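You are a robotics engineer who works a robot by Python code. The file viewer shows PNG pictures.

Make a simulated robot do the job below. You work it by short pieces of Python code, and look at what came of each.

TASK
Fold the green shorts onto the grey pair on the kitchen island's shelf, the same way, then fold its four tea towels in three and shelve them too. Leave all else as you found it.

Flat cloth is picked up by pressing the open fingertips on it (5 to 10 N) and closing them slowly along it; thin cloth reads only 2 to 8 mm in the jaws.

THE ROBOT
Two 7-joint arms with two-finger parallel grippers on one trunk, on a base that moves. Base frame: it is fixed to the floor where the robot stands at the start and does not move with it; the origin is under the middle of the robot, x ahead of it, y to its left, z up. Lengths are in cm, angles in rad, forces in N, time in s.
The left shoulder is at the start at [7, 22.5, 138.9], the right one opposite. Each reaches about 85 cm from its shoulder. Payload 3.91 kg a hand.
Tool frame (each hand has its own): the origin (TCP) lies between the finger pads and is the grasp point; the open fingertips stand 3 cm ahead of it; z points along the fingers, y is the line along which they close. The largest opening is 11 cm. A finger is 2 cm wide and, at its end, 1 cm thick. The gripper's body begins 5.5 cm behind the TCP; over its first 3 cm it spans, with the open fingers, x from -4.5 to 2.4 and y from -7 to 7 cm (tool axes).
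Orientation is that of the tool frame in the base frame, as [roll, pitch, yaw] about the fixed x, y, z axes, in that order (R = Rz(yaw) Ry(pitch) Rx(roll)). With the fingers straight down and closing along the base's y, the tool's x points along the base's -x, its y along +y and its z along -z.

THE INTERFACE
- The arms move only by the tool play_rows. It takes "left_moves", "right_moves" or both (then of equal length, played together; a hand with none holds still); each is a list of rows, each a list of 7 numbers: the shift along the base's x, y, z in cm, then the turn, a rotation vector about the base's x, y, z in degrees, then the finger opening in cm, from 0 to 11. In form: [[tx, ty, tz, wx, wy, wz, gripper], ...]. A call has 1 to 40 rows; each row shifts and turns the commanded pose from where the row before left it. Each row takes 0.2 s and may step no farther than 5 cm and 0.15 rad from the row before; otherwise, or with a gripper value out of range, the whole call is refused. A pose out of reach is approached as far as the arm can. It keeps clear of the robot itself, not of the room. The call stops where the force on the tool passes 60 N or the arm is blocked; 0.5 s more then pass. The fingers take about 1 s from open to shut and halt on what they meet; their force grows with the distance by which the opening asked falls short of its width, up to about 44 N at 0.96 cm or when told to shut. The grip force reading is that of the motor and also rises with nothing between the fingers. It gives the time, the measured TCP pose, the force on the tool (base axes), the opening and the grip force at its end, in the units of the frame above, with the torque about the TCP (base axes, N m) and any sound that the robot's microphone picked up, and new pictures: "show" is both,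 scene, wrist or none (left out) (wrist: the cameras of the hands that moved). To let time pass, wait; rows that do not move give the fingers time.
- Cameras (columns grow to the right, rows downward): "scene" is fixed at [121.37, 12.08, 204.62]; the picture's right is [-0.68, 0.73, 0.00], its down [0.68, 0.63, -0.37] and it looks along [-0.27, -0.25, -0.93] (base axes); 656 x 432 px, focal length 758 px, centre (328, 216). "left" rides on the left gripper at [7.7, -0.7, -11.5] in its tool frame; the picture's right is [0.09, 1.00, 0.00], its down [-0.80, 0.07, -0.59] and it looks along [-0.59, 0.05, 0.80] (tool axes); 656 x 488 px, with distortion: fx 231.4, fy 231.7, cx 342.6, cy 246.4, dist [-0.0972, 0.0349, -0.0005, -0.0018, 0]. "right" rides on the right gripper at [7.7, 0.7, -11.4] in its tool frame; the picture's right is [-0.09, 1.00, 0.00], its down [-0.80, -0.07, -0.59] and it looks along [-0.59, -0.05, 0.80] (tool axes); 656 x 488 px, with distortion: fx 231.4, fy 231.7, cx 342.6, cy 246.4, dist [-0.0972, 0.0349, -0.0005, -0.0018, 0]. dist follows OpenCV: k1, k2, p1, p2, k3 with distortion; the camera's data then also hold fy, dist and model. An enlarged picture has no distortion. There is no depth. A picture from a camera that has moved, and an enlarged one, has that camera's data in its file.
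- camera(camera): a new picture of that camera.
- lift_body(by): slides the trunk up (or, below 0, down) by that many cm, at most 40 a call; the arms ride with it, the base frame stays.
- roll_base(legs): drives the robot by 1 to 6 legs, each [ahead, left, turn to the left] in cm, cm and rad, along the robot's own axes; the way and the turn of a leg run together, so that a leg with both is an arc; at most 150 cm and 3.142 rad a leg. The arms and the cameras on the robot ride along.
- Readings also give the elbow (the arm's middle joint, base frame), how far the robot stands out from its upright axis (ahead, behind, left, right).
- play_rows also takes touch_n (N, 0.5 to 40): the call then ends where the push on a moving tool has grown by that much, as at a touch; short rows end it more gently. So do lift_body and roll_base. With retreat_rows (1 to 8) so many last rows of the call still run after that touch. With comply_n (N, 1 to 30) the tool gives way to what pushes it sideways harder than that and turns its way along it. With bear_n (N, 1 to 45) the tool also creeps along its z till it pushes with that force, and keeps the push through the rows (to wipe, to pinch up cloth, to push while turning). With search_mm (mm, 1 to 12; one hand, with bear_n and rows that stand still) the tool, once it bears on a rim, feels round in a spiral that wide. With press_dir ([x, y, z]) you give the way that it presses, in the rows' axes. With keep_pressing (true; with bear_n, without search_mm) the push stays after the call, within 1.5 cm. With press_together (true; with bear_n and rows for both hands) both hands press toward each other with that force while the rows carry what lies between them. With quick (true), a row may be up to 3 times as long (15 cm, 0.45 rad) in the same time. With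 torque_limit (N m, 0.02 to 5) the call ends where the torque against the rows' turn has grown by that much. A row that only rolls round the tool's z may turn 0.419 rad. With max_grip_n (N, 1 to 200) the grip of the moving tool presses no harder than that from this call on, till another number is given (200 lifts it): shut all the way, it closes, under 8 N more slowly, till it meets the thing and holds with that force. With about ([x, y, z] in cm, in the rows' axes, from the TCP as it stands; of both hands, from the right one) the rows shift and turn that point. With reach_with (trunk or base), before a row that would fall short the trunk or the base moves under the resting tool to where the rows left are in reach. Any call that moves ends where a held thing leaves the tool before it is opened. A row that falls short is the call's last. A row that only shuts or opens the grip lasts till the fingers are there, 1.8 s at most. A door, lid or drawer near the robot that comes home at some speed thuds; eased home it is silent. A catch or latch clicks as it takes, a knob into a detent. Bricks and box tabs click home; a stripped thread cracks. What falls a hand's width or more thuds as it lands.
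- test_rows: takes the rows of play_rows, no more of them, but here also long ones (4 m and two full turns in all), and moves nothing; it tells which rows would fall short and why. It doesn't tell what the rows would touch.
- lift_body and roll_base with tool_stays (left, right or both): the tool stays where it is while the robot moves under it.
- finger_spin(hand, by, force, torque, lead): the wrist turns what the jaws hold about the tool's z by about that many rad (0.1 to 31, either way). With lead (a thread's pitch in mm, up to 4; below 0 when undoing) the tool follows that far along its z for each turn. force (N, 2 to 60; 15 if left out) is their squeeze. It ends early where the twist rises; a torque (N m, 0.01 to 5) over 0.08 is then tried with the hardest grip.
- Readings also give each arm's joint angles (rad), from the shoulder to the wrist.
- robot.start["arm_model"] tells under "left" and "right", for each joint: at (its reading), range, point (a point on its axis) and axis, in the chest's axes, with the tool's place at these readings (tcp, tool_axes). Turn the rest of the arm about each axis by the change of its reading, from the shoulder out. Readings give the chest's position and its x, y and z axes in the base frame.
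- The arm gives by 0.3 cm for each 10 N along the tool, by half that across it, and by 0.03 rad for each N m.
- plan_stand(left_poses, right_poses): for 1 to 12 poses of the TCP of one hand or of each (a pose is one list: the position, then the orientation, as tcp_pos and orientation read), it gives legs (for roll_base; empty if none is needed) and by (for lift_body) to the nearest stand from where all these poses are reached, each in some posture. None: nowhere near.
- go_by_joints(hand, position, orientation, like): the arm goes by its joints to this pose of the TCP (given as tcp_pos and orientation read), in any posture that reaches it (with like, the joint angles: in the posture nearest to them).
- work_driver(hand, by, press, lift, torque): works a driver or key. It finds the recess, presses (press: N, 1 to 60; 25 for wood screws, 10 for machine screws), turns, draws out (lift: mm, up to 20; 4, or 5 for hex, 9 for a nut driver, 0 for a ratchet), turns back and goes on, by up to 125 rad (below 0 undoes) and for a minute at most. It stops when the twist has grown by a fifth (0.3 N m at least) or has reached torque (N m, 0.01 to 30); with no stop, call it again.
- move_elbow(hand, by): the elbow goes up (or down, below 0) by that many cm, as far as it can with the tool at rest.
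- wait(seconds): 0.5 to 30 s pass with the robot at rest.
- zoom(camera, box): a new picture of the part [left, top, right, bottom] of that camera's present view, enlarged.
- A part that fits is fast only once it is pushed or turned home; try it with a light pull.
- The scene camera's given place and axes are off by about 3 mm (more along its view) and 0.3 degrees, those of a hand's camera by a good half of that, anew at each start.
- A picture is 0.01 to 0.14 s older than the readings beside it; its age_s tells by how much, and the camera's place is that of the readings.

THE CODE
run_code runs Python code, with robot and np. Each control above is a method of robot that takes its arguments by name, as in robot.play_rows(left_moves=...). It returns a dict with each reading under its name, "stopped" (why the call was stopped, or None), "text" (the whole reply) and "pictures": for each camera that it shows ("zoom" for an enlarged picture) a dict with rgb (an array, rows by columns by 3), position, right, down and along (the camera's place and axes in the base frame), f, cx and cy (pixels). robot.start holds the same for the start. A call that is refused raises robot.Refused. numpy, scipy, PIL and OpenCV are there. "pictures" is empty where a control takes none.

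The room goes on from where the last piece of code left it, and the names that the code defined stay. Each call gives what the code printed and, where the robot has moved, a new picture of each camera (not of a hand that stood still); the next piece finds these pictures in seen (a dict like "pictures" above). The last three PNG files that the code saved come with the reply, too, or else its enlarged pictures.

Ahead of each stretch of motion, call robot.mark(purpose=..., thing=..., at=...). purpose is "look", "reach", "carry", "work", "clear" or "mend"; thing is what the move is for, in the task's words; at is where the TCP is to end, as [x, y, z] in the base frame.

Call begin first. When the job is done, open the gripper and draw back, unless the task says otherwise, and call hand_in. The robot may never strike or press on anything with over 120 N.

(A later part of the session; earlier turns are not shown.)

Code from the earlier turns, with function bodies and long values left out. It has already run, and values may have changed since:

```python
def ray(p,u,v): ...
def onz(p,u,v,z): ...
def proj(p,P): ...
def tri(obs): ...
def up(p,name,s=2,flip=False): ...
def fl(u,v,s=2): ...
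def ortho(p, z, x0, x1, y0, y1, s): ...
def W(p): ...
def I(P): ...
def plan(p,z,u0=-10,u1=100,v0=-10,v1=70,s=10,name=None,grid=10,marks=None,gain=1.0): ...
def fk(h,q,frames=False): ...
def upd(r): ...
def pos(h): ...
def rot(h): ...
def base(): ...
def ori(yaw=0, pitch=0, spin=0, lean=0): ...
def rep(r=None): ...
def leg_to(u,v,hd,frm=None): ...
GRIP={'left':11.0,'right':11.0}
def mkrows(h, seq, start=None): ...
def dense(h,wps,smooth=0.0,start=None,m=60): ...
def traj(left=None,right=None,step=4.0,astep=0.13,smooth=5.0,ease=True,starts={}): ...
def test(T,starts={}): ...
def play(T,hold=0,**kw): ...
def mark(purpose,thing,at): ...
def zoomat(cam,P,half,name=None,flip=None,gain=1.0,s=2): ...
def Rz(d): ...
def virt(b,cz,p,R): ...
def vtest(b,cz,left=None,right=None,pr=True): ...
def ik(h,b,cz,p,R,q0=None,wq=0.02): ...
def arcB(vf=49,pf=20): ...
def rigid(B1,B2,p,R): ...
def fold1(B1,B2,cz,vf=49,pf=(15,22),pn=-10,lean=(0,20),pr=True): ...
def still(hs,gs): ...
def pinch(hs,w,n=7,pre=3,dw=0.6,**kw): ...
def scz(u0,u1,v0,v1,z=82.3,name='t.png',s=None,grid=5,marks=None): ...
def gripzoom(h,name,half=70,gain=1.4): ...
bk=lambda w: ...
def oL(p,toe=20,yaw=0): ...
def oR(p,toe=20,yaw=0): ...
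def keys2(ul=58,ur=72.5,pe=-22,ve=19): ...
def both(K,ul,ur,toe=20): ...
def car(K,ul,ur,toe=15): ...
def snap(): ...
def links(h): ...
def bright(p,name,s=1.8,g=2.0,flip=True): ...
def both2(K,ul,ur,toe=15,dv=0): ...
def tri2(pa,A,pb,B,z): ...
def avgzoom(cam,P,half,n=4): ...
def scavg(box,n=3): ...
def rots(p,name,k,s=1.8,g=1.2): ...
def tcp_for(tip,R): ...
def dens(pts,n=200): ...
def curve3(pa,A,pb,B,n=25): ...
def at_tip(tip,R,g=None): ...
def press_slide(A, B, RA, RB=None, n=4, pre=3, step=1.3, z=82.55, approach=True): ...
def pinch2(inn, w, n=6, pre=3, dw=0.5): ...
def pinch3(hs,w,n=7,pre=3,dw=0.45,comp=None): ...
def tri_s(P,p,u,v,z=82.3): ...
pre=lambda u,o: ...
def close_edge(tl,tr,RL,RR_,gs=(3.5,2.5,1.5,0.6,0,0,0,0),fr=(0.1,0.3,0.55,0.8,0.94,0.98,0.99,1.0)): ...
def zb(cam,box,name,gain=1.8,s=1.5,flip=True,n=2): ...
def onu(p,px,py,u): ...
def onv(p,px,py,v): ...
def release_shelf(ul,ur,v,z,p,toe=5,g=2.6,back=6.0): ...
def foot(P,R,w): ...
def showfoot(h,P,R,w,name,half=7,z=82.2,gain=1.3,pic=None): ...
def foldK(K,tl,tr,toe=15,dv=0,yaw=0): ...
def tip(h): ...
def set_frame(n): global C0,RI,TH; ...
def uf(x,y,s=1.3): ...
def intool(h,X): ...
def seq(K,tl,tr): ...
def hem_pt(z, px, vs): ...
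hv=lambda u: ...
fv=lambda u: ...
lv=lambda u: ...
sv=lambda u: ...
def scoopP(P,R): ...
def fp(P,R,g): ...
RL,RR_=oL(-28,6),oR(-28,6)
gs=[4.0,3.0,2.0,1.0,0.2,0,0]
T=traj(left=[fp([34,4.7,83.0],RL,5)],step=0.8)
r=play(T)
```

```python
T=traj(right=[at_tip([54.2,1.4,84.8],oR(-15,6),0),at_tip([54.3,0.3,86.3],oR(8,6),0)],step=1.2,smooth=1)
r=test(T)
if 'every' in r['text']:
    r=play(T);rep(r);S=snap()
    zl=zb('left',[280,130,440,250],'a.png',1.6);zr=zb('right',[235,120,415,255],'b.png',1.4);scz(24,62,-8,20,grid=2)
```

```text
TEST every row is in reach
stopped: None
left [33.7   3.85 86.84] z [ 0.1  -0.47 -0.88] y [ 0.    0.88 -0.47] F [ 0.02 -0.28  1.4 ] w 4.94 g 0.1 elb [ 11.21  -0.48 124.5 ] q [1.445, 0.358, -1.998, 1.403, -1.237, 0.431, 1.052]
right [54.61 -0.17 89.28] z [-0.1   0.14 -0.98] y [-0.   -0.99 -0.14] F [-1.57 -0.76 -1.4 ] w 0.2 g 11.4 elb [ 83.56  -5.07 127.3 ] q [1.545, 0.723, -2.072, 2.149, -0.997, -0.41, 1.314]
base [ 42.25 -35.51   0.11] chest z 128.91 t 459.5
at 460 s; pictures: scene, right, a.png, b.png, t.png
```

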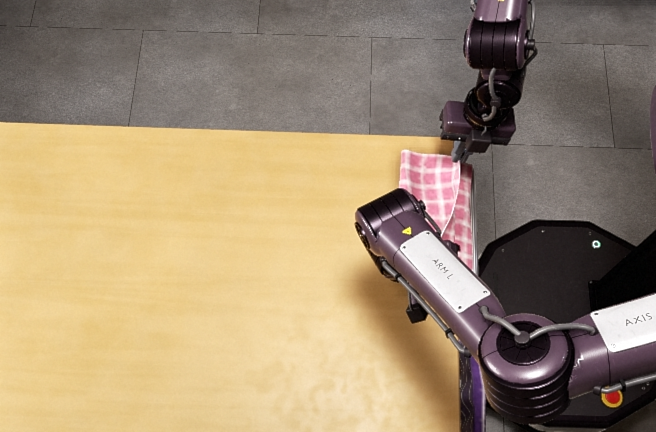

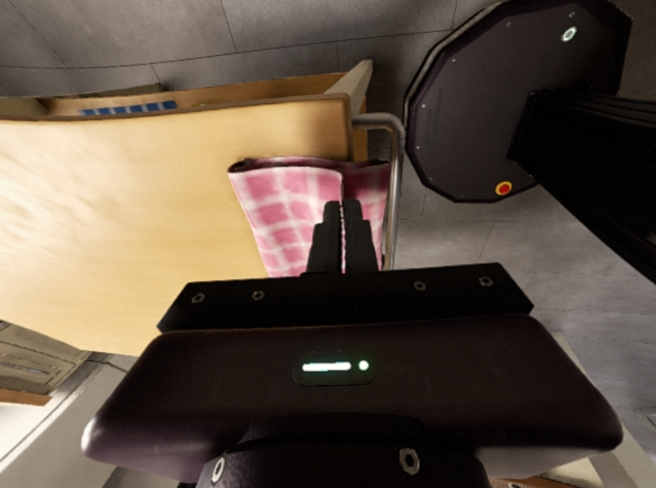

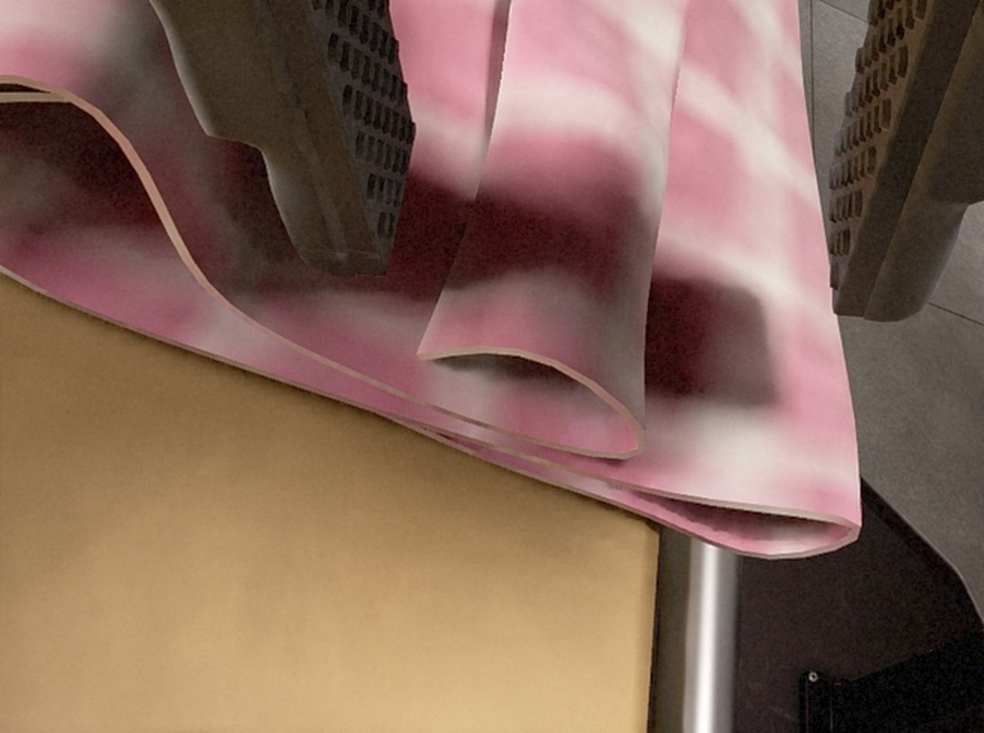

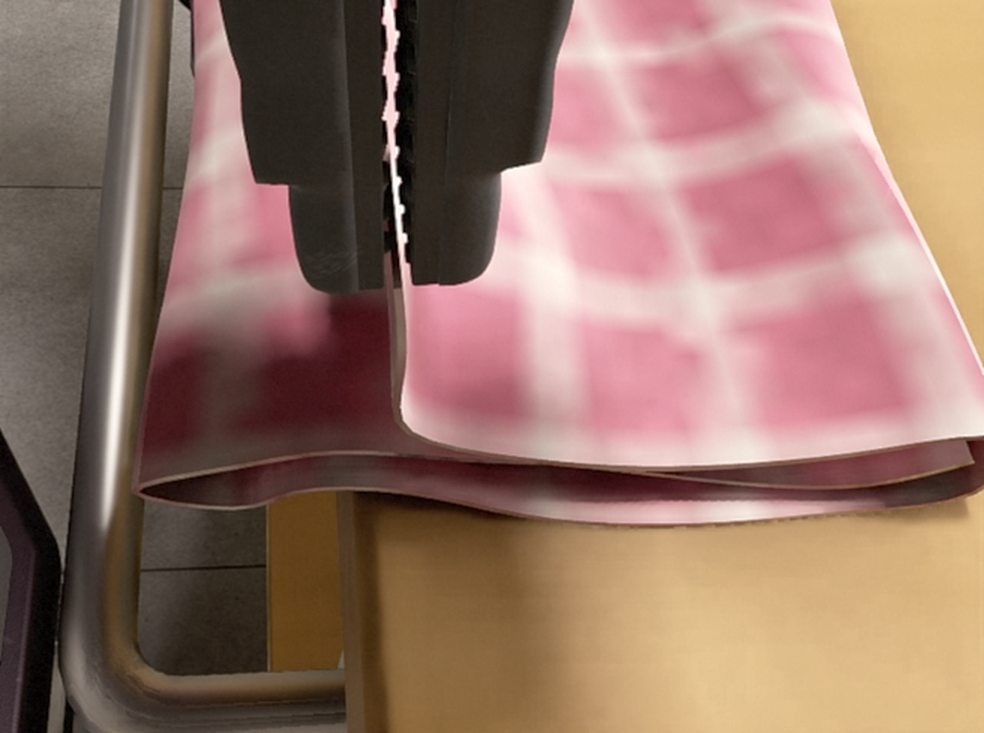

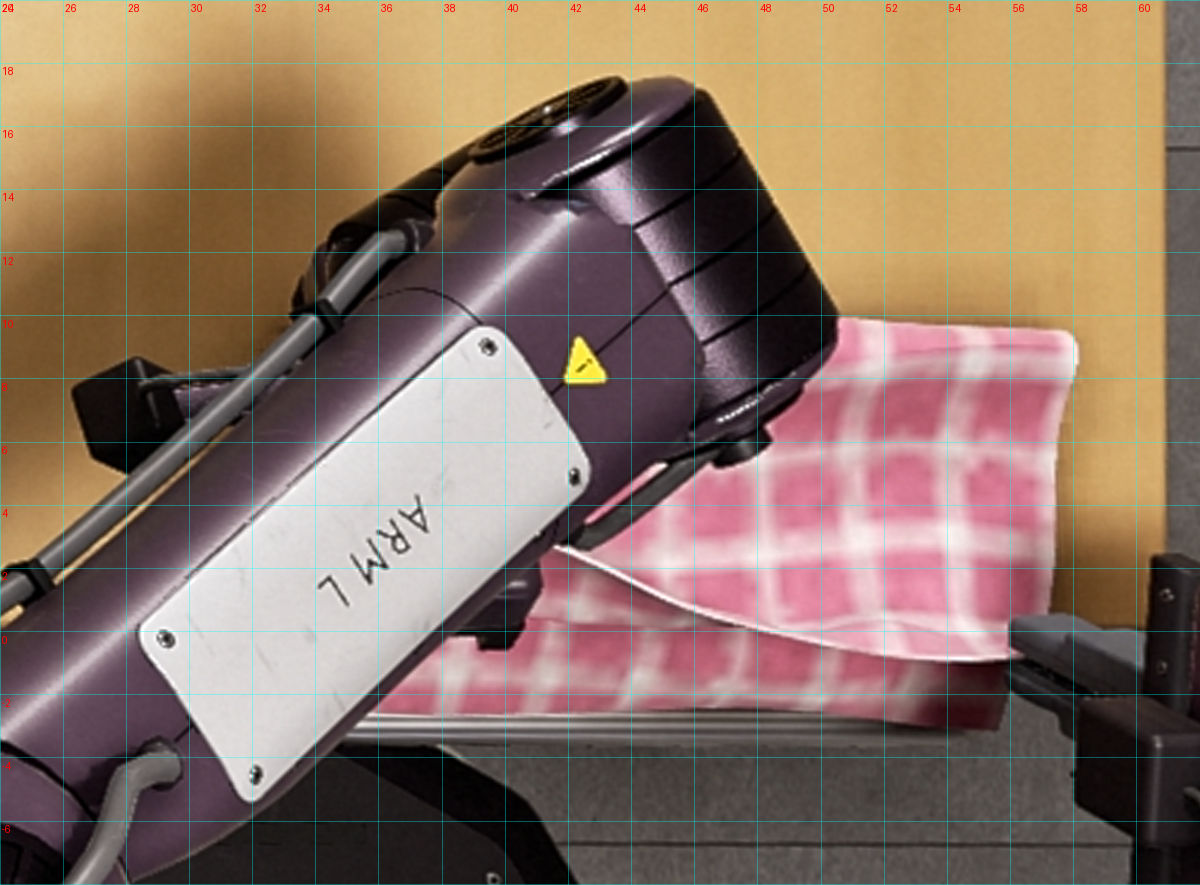

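```python
import inspect
rep()
snap()
scz(25,65,-8,18,z=83.5,name='t.png')
from PIL import Image
Image.fromarray(robot.camera(camera='left')['pictures']['left']['rgb']).save('l.png')
Image.fromarray(robot.camera(camera='right')['pictures']['right']['rgb']).save('r.png')
```

```text
left [33.7   3.85 86.84] z [ 0.1  -0.47 -0.88] y [ 0.    0.88 -0.47] F [ 0.02 -0.28  1.4 ] w 4.94 g 0.1 elb [ 11.21  -0.48 124.5 ] q [1.445, 0.358, -1.998, 1.403, -1.237, 0.431, 1.052]
right [54.61 -0.17 89.28] z [-0.1   0.14 -0.98] y [-0.   -0.99 -0.14] F [-1.57 -0.76 -1.4 ] w 0.2 g 11.4 elb [ 83.56  -5.07 127.3 ] q [1.545, 0.723, -2.072, 2.149, -0.997, -0.41, 1.314]
base [ 42.25 -35.51   0.11] chest z 128.91 t 459.5
at 460 s; pictures: t.png, l.png, r.png
```

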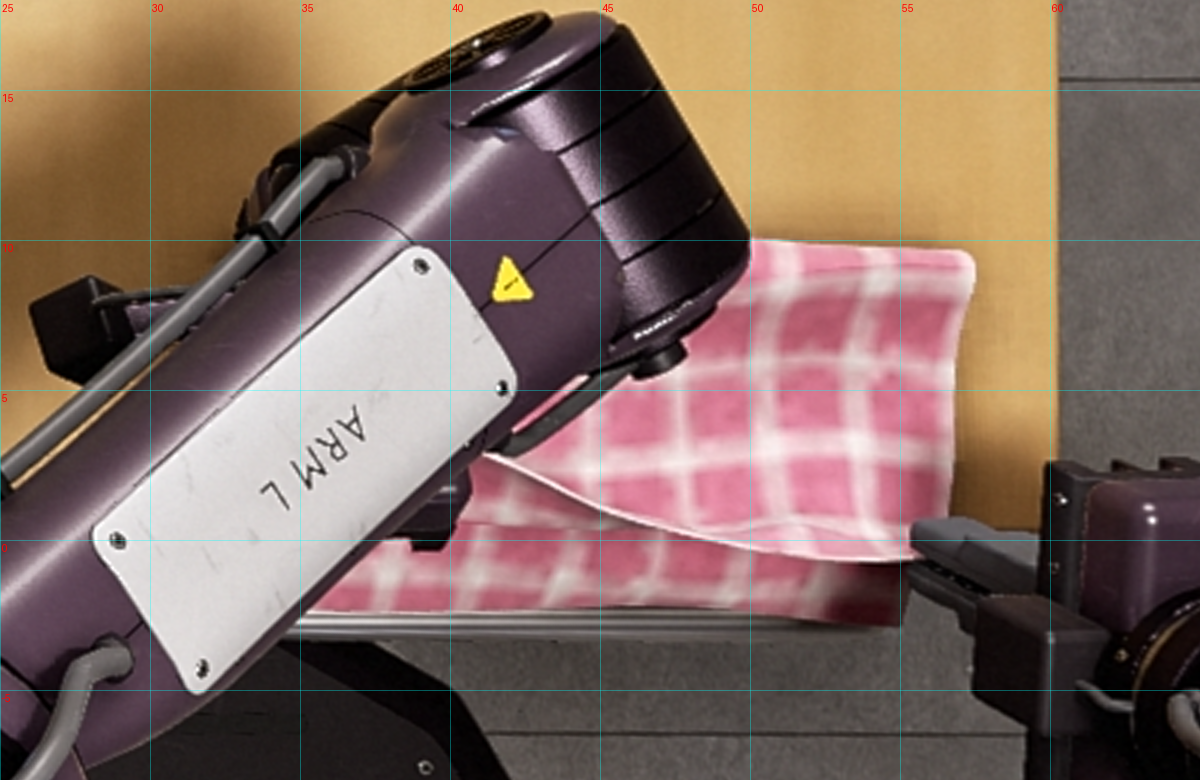

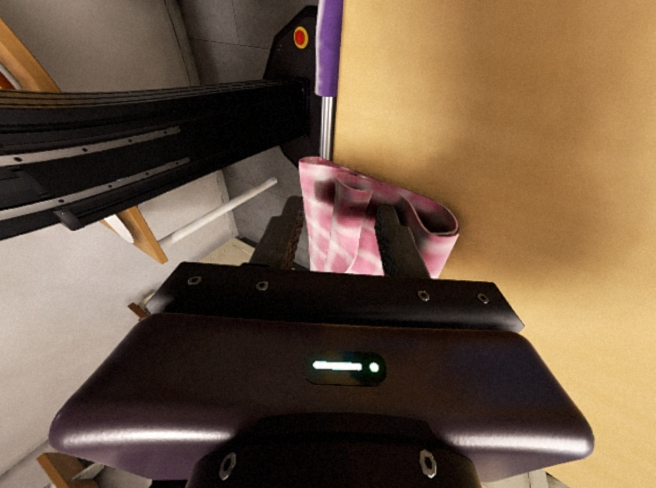

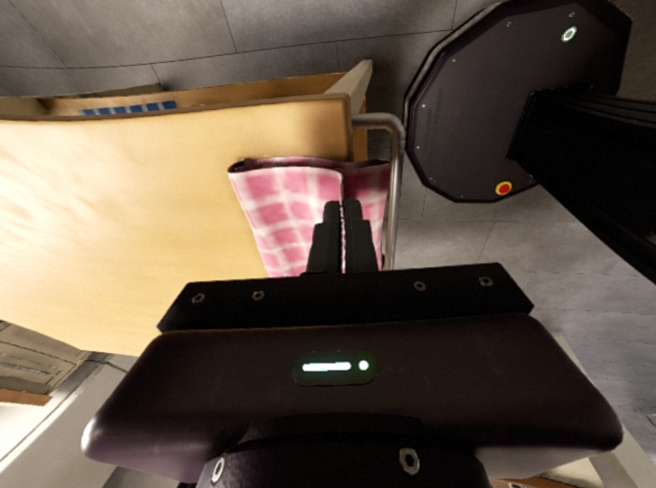

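```python
zl=zb('left',[280,130,480,280],'a.png',gain=1.3,s=1.8,flip=True,n=3)
zr=zb('right',[210,130,410,280],'b.png',gain=1.3,s=1.8,flip=True,n=3)
print(zl['rgb'].shape)
```

```text
(489, 656, 3)
at 460 s; pictures: a.png, b.png
```

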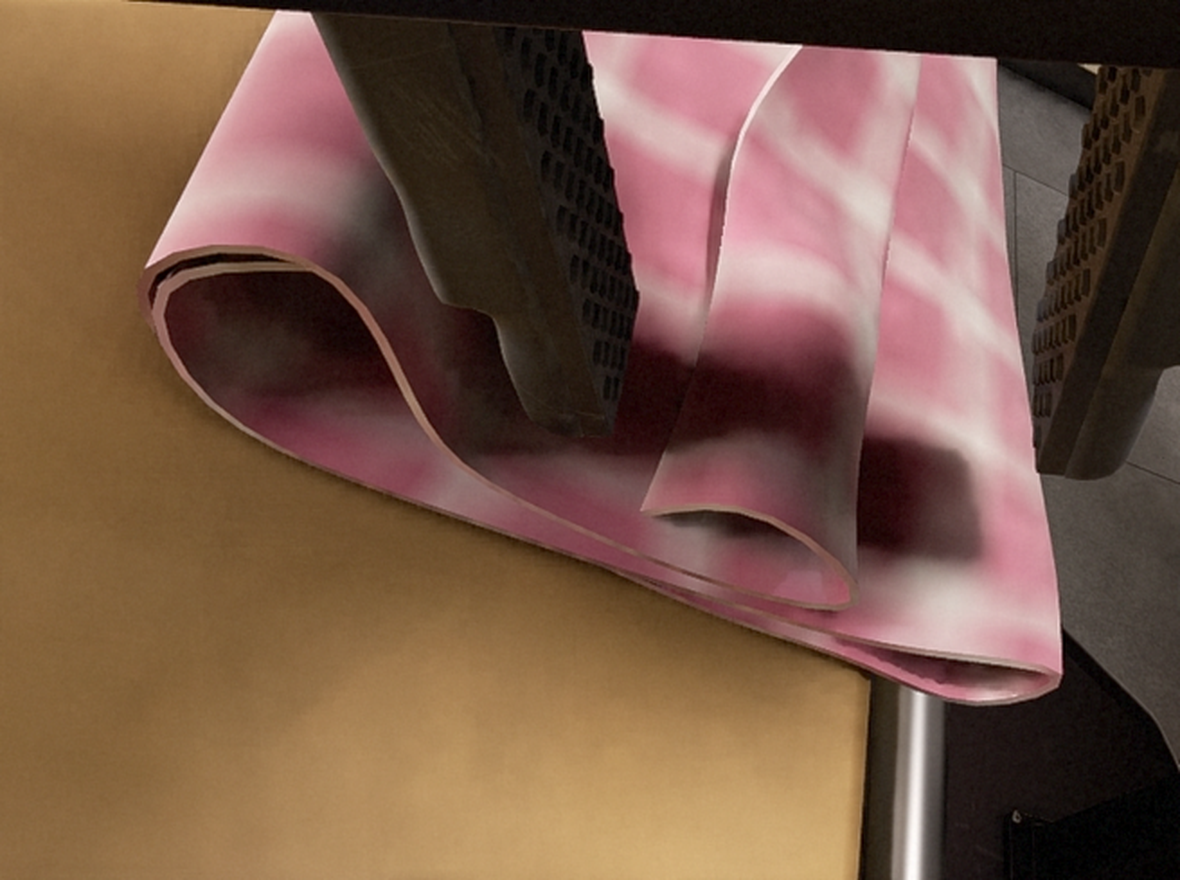

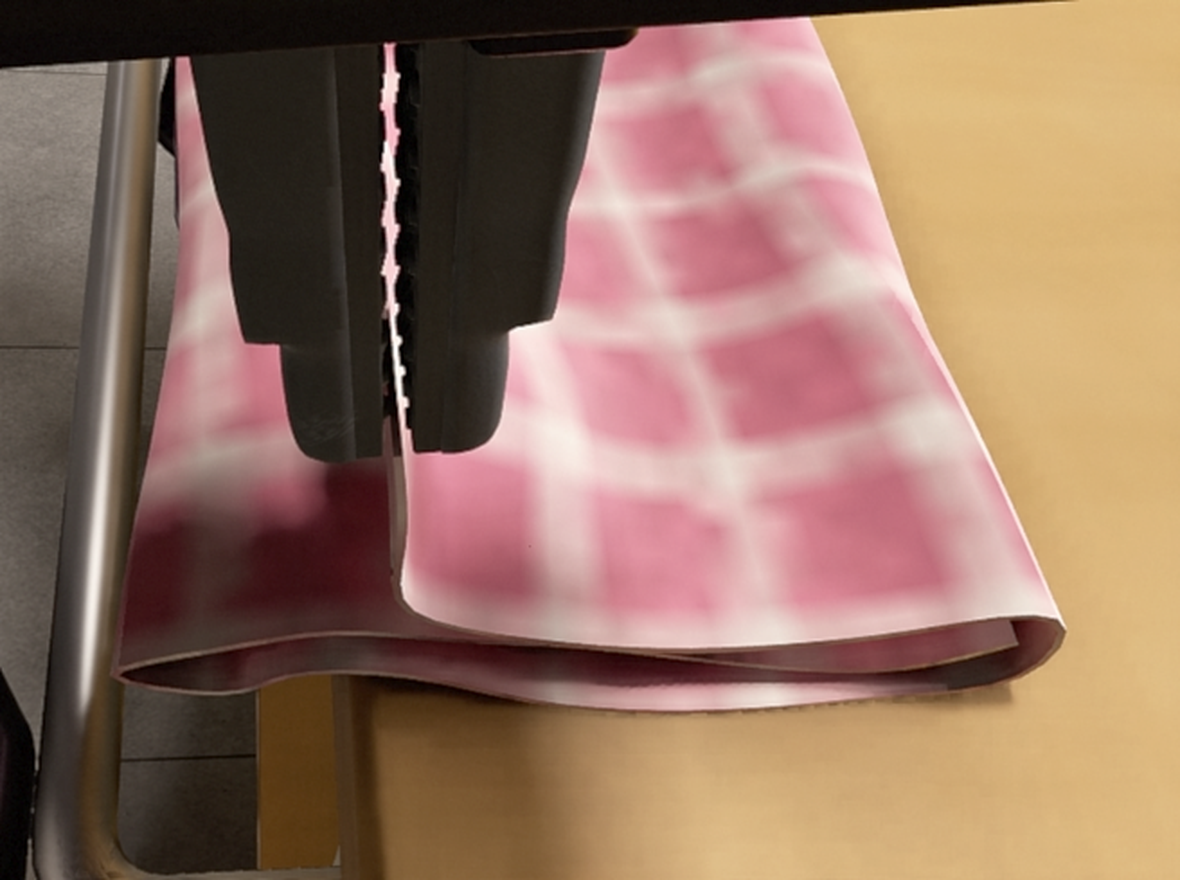

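```python
def f18(x,y): return 655.5-x/1.8,488.5-y/1.8
for nm,(x,y),us in [('corner',(645,511),(31.5,32,32.5)),('crease',(857,597),(31.5,32,32.5)),('flap',(640,552),(31.5,32,32.5)),('bottom',(620,572),(31.5,32,32.5)),('pad',(610,433),(33,))]:
    print(nm,[onu(zl,*f18(x,y),u).round(2) for u in us])
for x,y in [(680,410),(700,350),(720,250),(735,160),(745,130),(770,85),(800,48)]:
    print((x,y),[onz(zl,*f18(x,y),z) for z in (83,)][0].round(1) , [I(onz(zl,*f18(x,y),z)).round(1) for z in (83,83.5,84,84.5,85,85.5)])
```

```text
corner [array([31.5 ,  4.28, 84.23]), array([32.  ,  3.99, 83.32]), array([32.5 ,  3.7 , 82.41])]
crease [array([31.5 ,  1.45, 83.88]), array([32.  ,  0.94, 82.95]), array([32.5 ,  0.44, 82.01])]
flap [array([31.5 ,  3.95, 83.31]), array([32.  ,  3.64, 82.33]), array([32.5 ,  3.32, 81.35])]
bottom [array([31.5 ,  3.95, 82.69]), array([32.  ,  3.63, 81.67]), array([32.5 ,  3.32, 80.65])]
pad [array([33.  ,  4.52, 83.03])]
(680, 410) [81.8  0.1 83. ] [array([33.7,  3.7, 83. ]), array([33.3,  3.9, 83.5]), array([33.,  4., 84.]), array([32.7,  4.2, 84.5]), array([32.3,  4.4, 85. ]), array([32. ,  4.5, 85.5])]
(700, 350) [81.  -0.4 83. ] [array([34.6,  3.6, 83. ]), array([34.3,  3.7, 83.5]), array([33.9,  3.9, 84. ]), array([33.5,  4.1, 84.5]), array([33.2,  4.3, 85. ]), array([32.8,  4.4, 85.5])]
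(720, 250) [79.7 -1.5 83. ] [array([36.4,  3.5, 83. ]), array([36. ,  3.7, 83.5]), array([35.5,  3.9, 84. ]), array([35.1,  4. , 84.5]), array([34.7,  4.2, 85. ]), array([34.2,  4.4, 85.5])]
(735, 160) [78.3 -2.7 83. ] [array([38.2,  3.5, 83. ]), array([37.7,  3.7, 83.5]), array([37.2,  3.9, 84. ]), array([36.7,  4.1, 84.5]), array([36.2,  4.2, 85. ]), array([35.7,  4.4, 85.5])]
(745, 130) [77.8 -3.  83. ] [array([38.8,  3.5, 83. ]), array([38.3,  3.6, 83.5]), array([37.8,  3.8, 84. ]), array([37.3,  4. , 84.5]), array([36.7,  4.2, 85. ]), array([36.2,  4.3, 85.5])]
(770, 85) [76.7 -3.6 83. ] [array([40. ,  3.2, 83. ]), array([39.5,  3.4, 83.5]), array([38.9,  3.6, 84. ]), array([38.3,  3.7, 84.5]), array([37.8,  3.9, 85. ]), array([37.2,  4.1, 85.5])]
(800, 48) [75.5 -4.  83. ] [array([41.2,  2.8, 83. ]), array([40.6,  3. , 83.5]), array([40. ,  3.2, 84. ]), array([39.4,  3.4, 84.5]), array([38.8,  3.6, 85. ]), array([38.2,  3.8, 85.5])]
at 460 s; pictures: none, as the robot has not moved
```

```python
KL=[((34,3.4,83.2),-28),((34,1.8,83.35),-26),((34,0,83.7),-20),((34,-1.6,83.8),-14)]
KR=[((54.3,0.1,86.1),12),((54.3,-0.3,85.5),22),((54.3,-0.7,84.7),34),((54.3,-0.9,84.1),45)]
T=traj(left=[fp(P,oL(p,6),5) for P,p in KL],right=[at_tip(P,oR(p,6),0) for P,p in KR],step=1.0,astep=0.08,smooth=1.0)
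r=test(T);print(len(T['left']))
if 'every' in r['text']:
    mark('mend','pink tea towel: turn its hem out flat',T['left'][-1][0])
    play(T);rep()
    zl=zb('left',[260,110,520,290],'a.png',gain=1.3,s=1.6,flip=True,n=2)
    zr=zb('right',[190,110,430,290],'b.png',gain=1.3,s=1.6,flip=True,n=2)
    scz(25,65,-8,18,z=83.5,name='t.png');
```

```text
TEST every row is in reach
10
left [33.63 -3.33 87.28] z [ 0.1  -0.24 -0.97] y [-0.01  0.97 -0.24] F [0.6  0.54 0.8 ] w 4.94 g 0.0 elb [  5.58  -2.91 124.9 ] q [1.445, 0.564, -1.986, 1.913, -1.107, 0.0, 1.326]
right [54.67 -2.97 86.15] z [-0.11  0.7  -0.71] y [-0.   -0.71 -0.7 ] F [-0.7  -0.06 -0.8 ] w 0.2 g 11.8 elb [ 82.24  -8.01 115.6 ] q [1.065, 0.648, -2.56, 2.157, 1.312, -1.143, -0.525]
base [ 42.25 -35.51   0.11] chest z 128.99 t 462.8
at 463 s; pictures: scene, right, left, a.png, b.png, t.png
```

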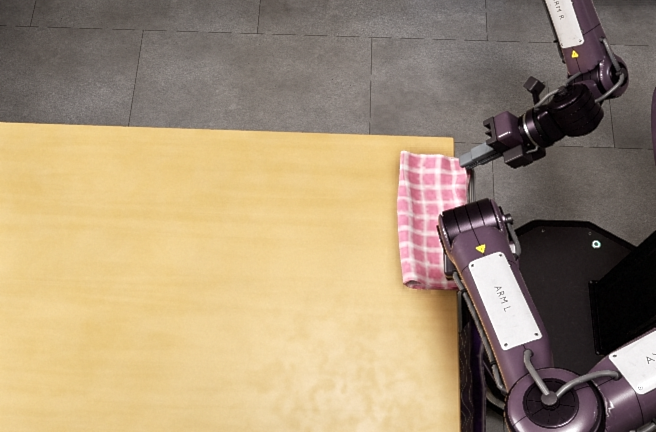

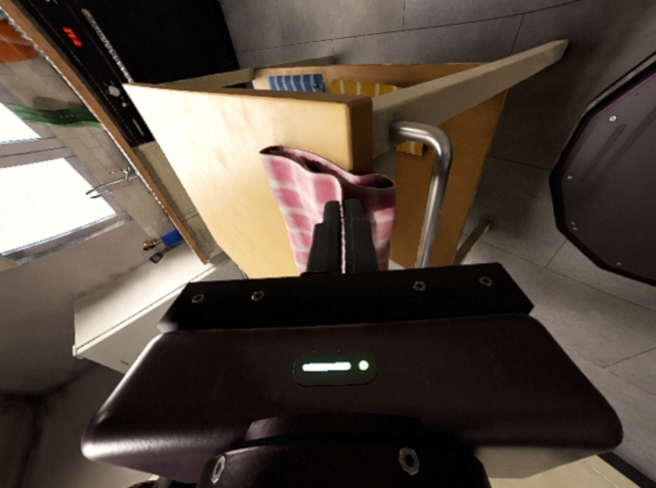

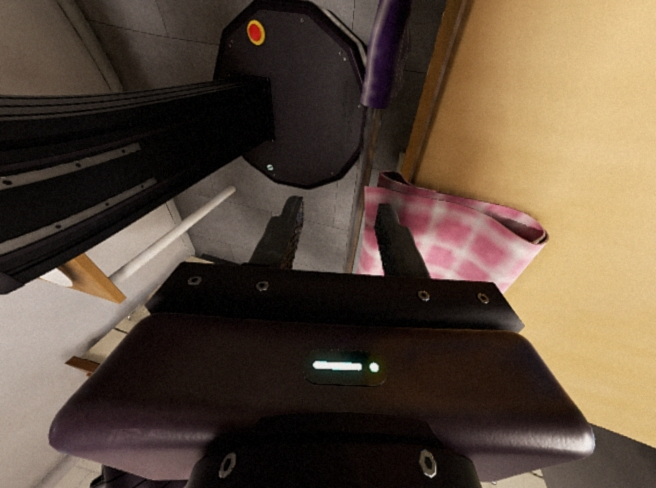

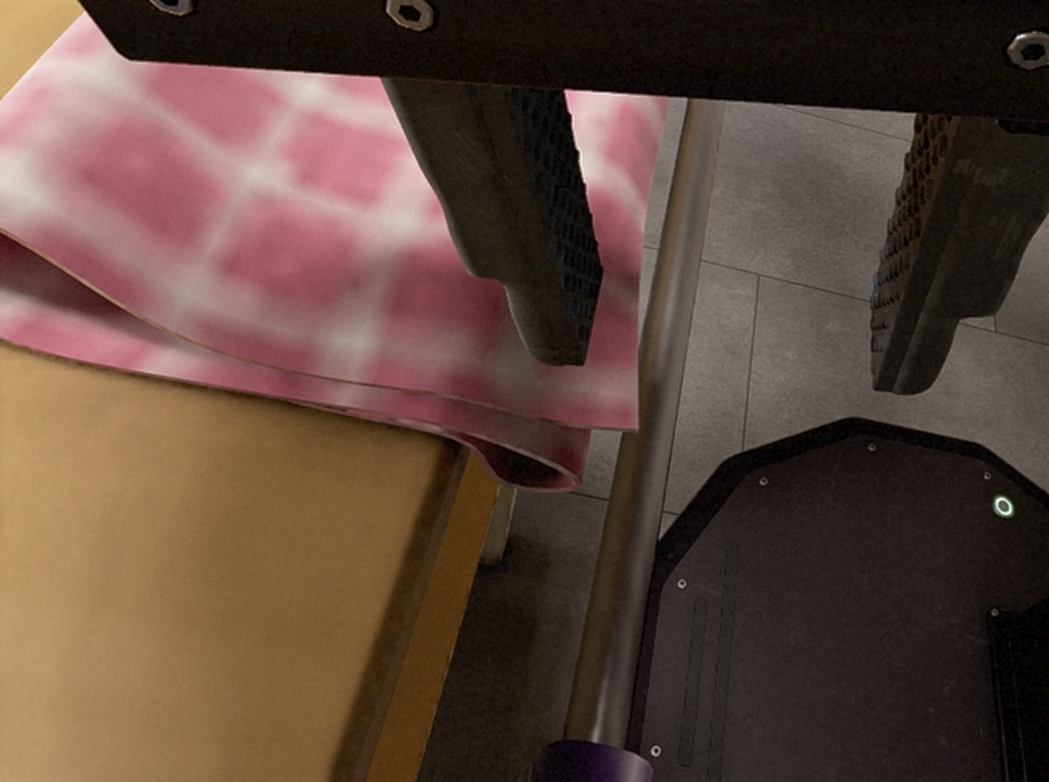

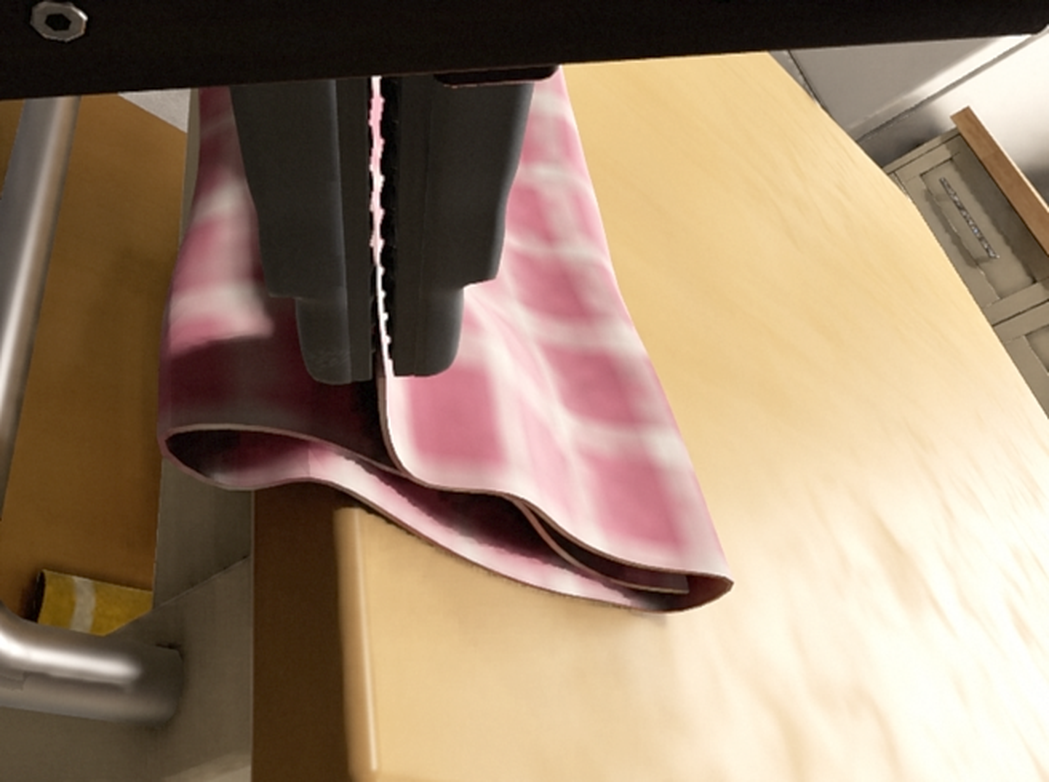

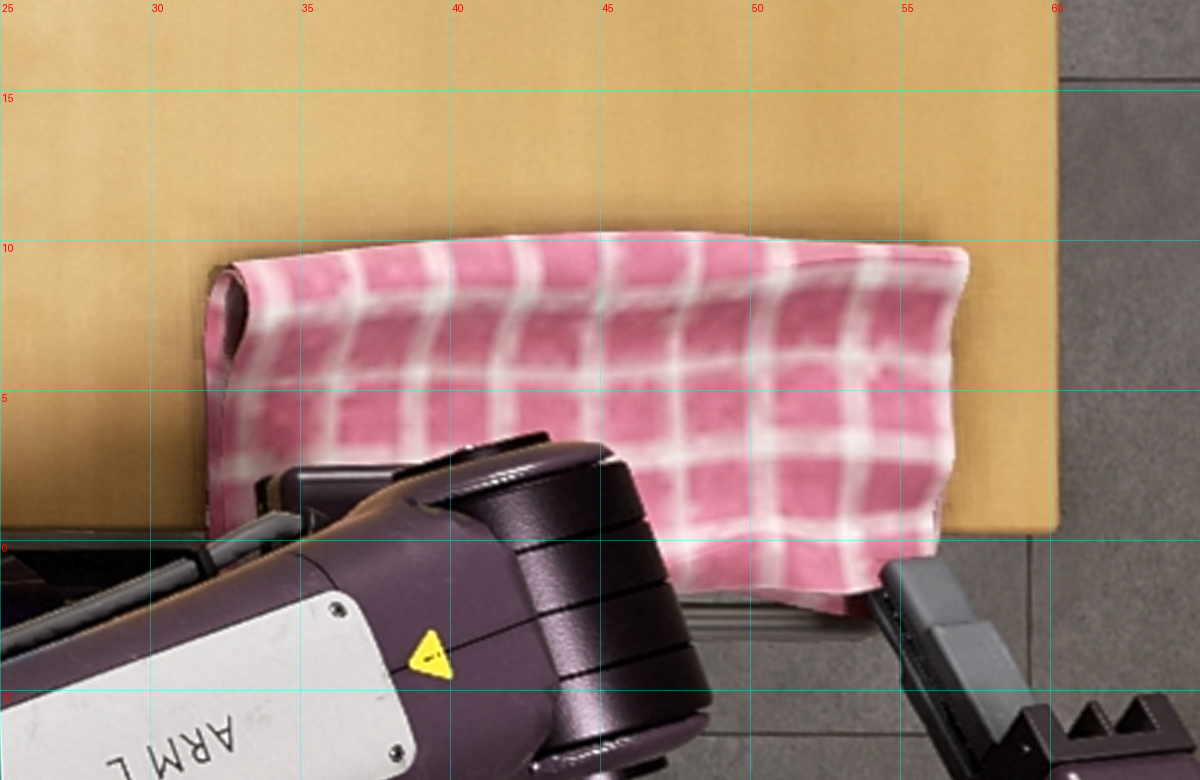

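```python
WL=[at_tip([34.3,-5.5,85.0],oL(-2,6),5),at_tip([34.8,-7,85.0],oL(20,6),4.8),at_tip([35.3,-7.5,84.2],oL(48,7),4.6),at_tip([35.7,-7.3,83],oL(75,8),4.5),at_tip([36,-6.5,82.0],oL(97,8),4.5)]
WR=[at_tip([54.3,-1.4,83.8],oR(55,6),0),at_tip([54.3,-1.8,83.5],oR(64,6),0.0),at_tip([54.3,-2.2,83.8],oR(70,6),1.6),at_tip([53.9,-5,83.6],oR(82,7),2.4),at_tip([53,-6.5,82.0],oR(97,8),4.5)]
T=traj(left=WL,right=WR,step=2.5,astep=0.13,smooth=1.5)
r=test(T);print(len(T['left']));print(r['text'])
print([ (np.round(p+3*R[:,2],1).tolist(),round(g,1)) for p,R,g in T['right']])
```

```text
TEST left hand would fall short: row 12, 13, 14, 15, 16 (row 12: joint 3, 6 at its end (1 is at the shoulder); short by 0.5 cm and 0.105 rad; another posture of the arm reaches the last pose; with reach_with the robot looks for a place from which the rows are in reach)
16
left hand would fall short: row 12, 13, 14, 15, 16 (row 12: joint 3, 6 at its end (1 is at the shoulder); short by 0.5 cm and 0.105 rad; another posture of the arm reaches the last pose; with reach_with the robot looks for a place from which the rows are in reach)
[([54.3, -1.0, 84.0], np.float64(0.0)), ([54.3, -1.3, 83.8], np.float64(0.0)), ([54.3, -1.5, 83.7], np.float64(0.0)), ([54.3, -1.6, 83.6], np.float64(0.0)), ([54.3, -1.8, 83.6], np.float64(0.0)), ([54.3, -1.9, 83.6], np.float64(0.4)), ([54.3, -2.0, 83.6], np.float64(0.8)), ([54.3, -2.2, 83.7], np.float64(1.2)), ([54.3, -2.5, 83.7], np.float64(1.6)), ([54.2, -3.1, 83.7], np.float64(1.8)), ([54.1, -3.8, 83.7], np.float64(2.1)), ([53.9, -4.5, 83.5], np.float64(2.3)), ([53.7, -5.1, 83.3], np.float64(2.7)), ([53.5, -5.7, 82.8], np.float64(3.4)), ([53.2, -6.2, 82.3], np.float64(4.1)), ([53.0, -6.5, 82.0], np.float64(4.5))]
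at 463 s; pictures: scene
```

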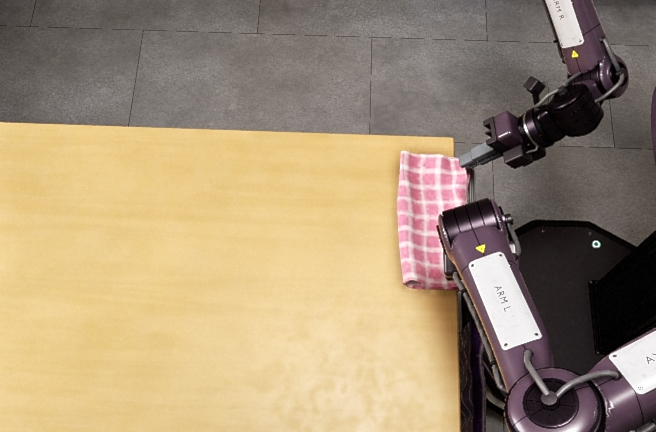

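```python
cur={h:(pos(h),rot(h),GRIP[h]) for h in ('left','right')}
gL=[at_tip([36,-0.5,82.45],oL(97,8),0),at_tip([36,-4,87.5],oL(85,6),0)]
gR=[at_tip([53,-0.5,82.45],oR(97,8),0),at_tip([53,-4,87.5],oR(85,6),0)]
for b,cz in [((44.5,-47,0),129),((44.5,-47,0),120),((44.5,-43,0),129),((44.5,-50,0),129)]:
    print(b,cz);vtest(b,cz,left=[cur['left']]+WL+gL,right=[cur['right']]+WR+gR)
```

```text
(44.5, -47, 0) 129
(44.5, -47, 0) 129 every row is in reach
(44.5, -47, 0) 120
(44.5, -47, 0) 120 left hand would fall short: row 6, 7, 8 (row 6: joint 3, 6 at its end (1 is at the shoulder); short by 1.6 cm and 0.279 rad; another posture of the arm reaches the last pose; with reach_with the robot looks for a place from which the rows are in reach)
(44.5, -43, 0) 129
(44.5, -43, 0) 129 every row is in reach
(44.5, -50, 0) 129
(44.5, -50, 0) 129 every row is in reach
at 463 s; pictures: scene
```

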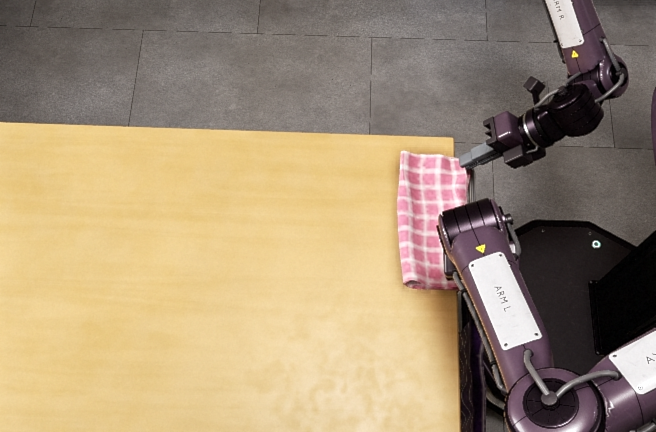

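```python
mark('reach','folded pink tea towel',tcp_for([53,-0.5,82.45],oR(97,8)))
r=upd(robot.roll_base(legs=[leg_to(44.5,-47,0)],tool_stays='both'));print(r['stopped']);rep()
T=traj(left=WL,right=WR,step=2.5,astep=0.13,smooth=1.5)
r=test(T)
if 'every' in r['text']:
    play(T);rep()
    zl=zb('left',[230,90,490,280],'a.png',gain=1.3,s=1.6,flip=True,n=2)
    zr=zb('right',[190,90,450,280],'b.png',gain=1.3,s=1.6,flip=True,n=2)
    scz(25,65,-8,18,z=83.0,name='t.png');
```

```text
None
left [33.58 -3.28 87.25] z [ 0.11 -0.24 -0.97] y [-0.    0.97 -0.24] F [-0.78  0.01  0.4 ] w 4.94 g 0.1 elb [ 10.27 -12.97 126.1 ] q [1.499, 0.475, -1.998, 1.515, -1.133, 0.22, 1.058]
right [54.54 -2.98 86.14] z [-0.11  0.7  -0.7 ] y [-0.   -0.71 -0.71] F [-0.78 -1.83 -1.1 ] w 0.2 g 11.0 elb [ 88.17 -23.08 115.7 ] q [0.944, 0.827, -1.901, 2.007, 0.223, -1.056, 0.017]
base [ 45.19 -47.29   0.05] chest z 128.89 t 465.9
TEST every row is in reach
left [35.58 -9.55 81.66] z [0.14 0.98 0.12] y [-0.   -0.12  0.99] F [-3.03 -3.86 -1.  ] w 4.64 g 0.0 elb [ 13.41 -38.39 100.3 ] q [0.066, 0.367, -1.529, 1.176, 1.468, 0.155, -0.819]
right [53.47 -9.51 81.62] z [-0.14  0.98  0.12] y [ 0.    0.12 -0.99] F [-0.24 -0.59 -0.7 ] w 4.52 g 0.0 elb [ 75.69 -38.46 100.1 ] q [0.058, 0.349, -1.513, 1.171, 1.461, 0.159, -0.834]
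base [ 45.19 -47.28   0.05] chest z 128.95 t 470.2
at 470 s; pictures: scene, right, left, a.png, b.png, t.png
```

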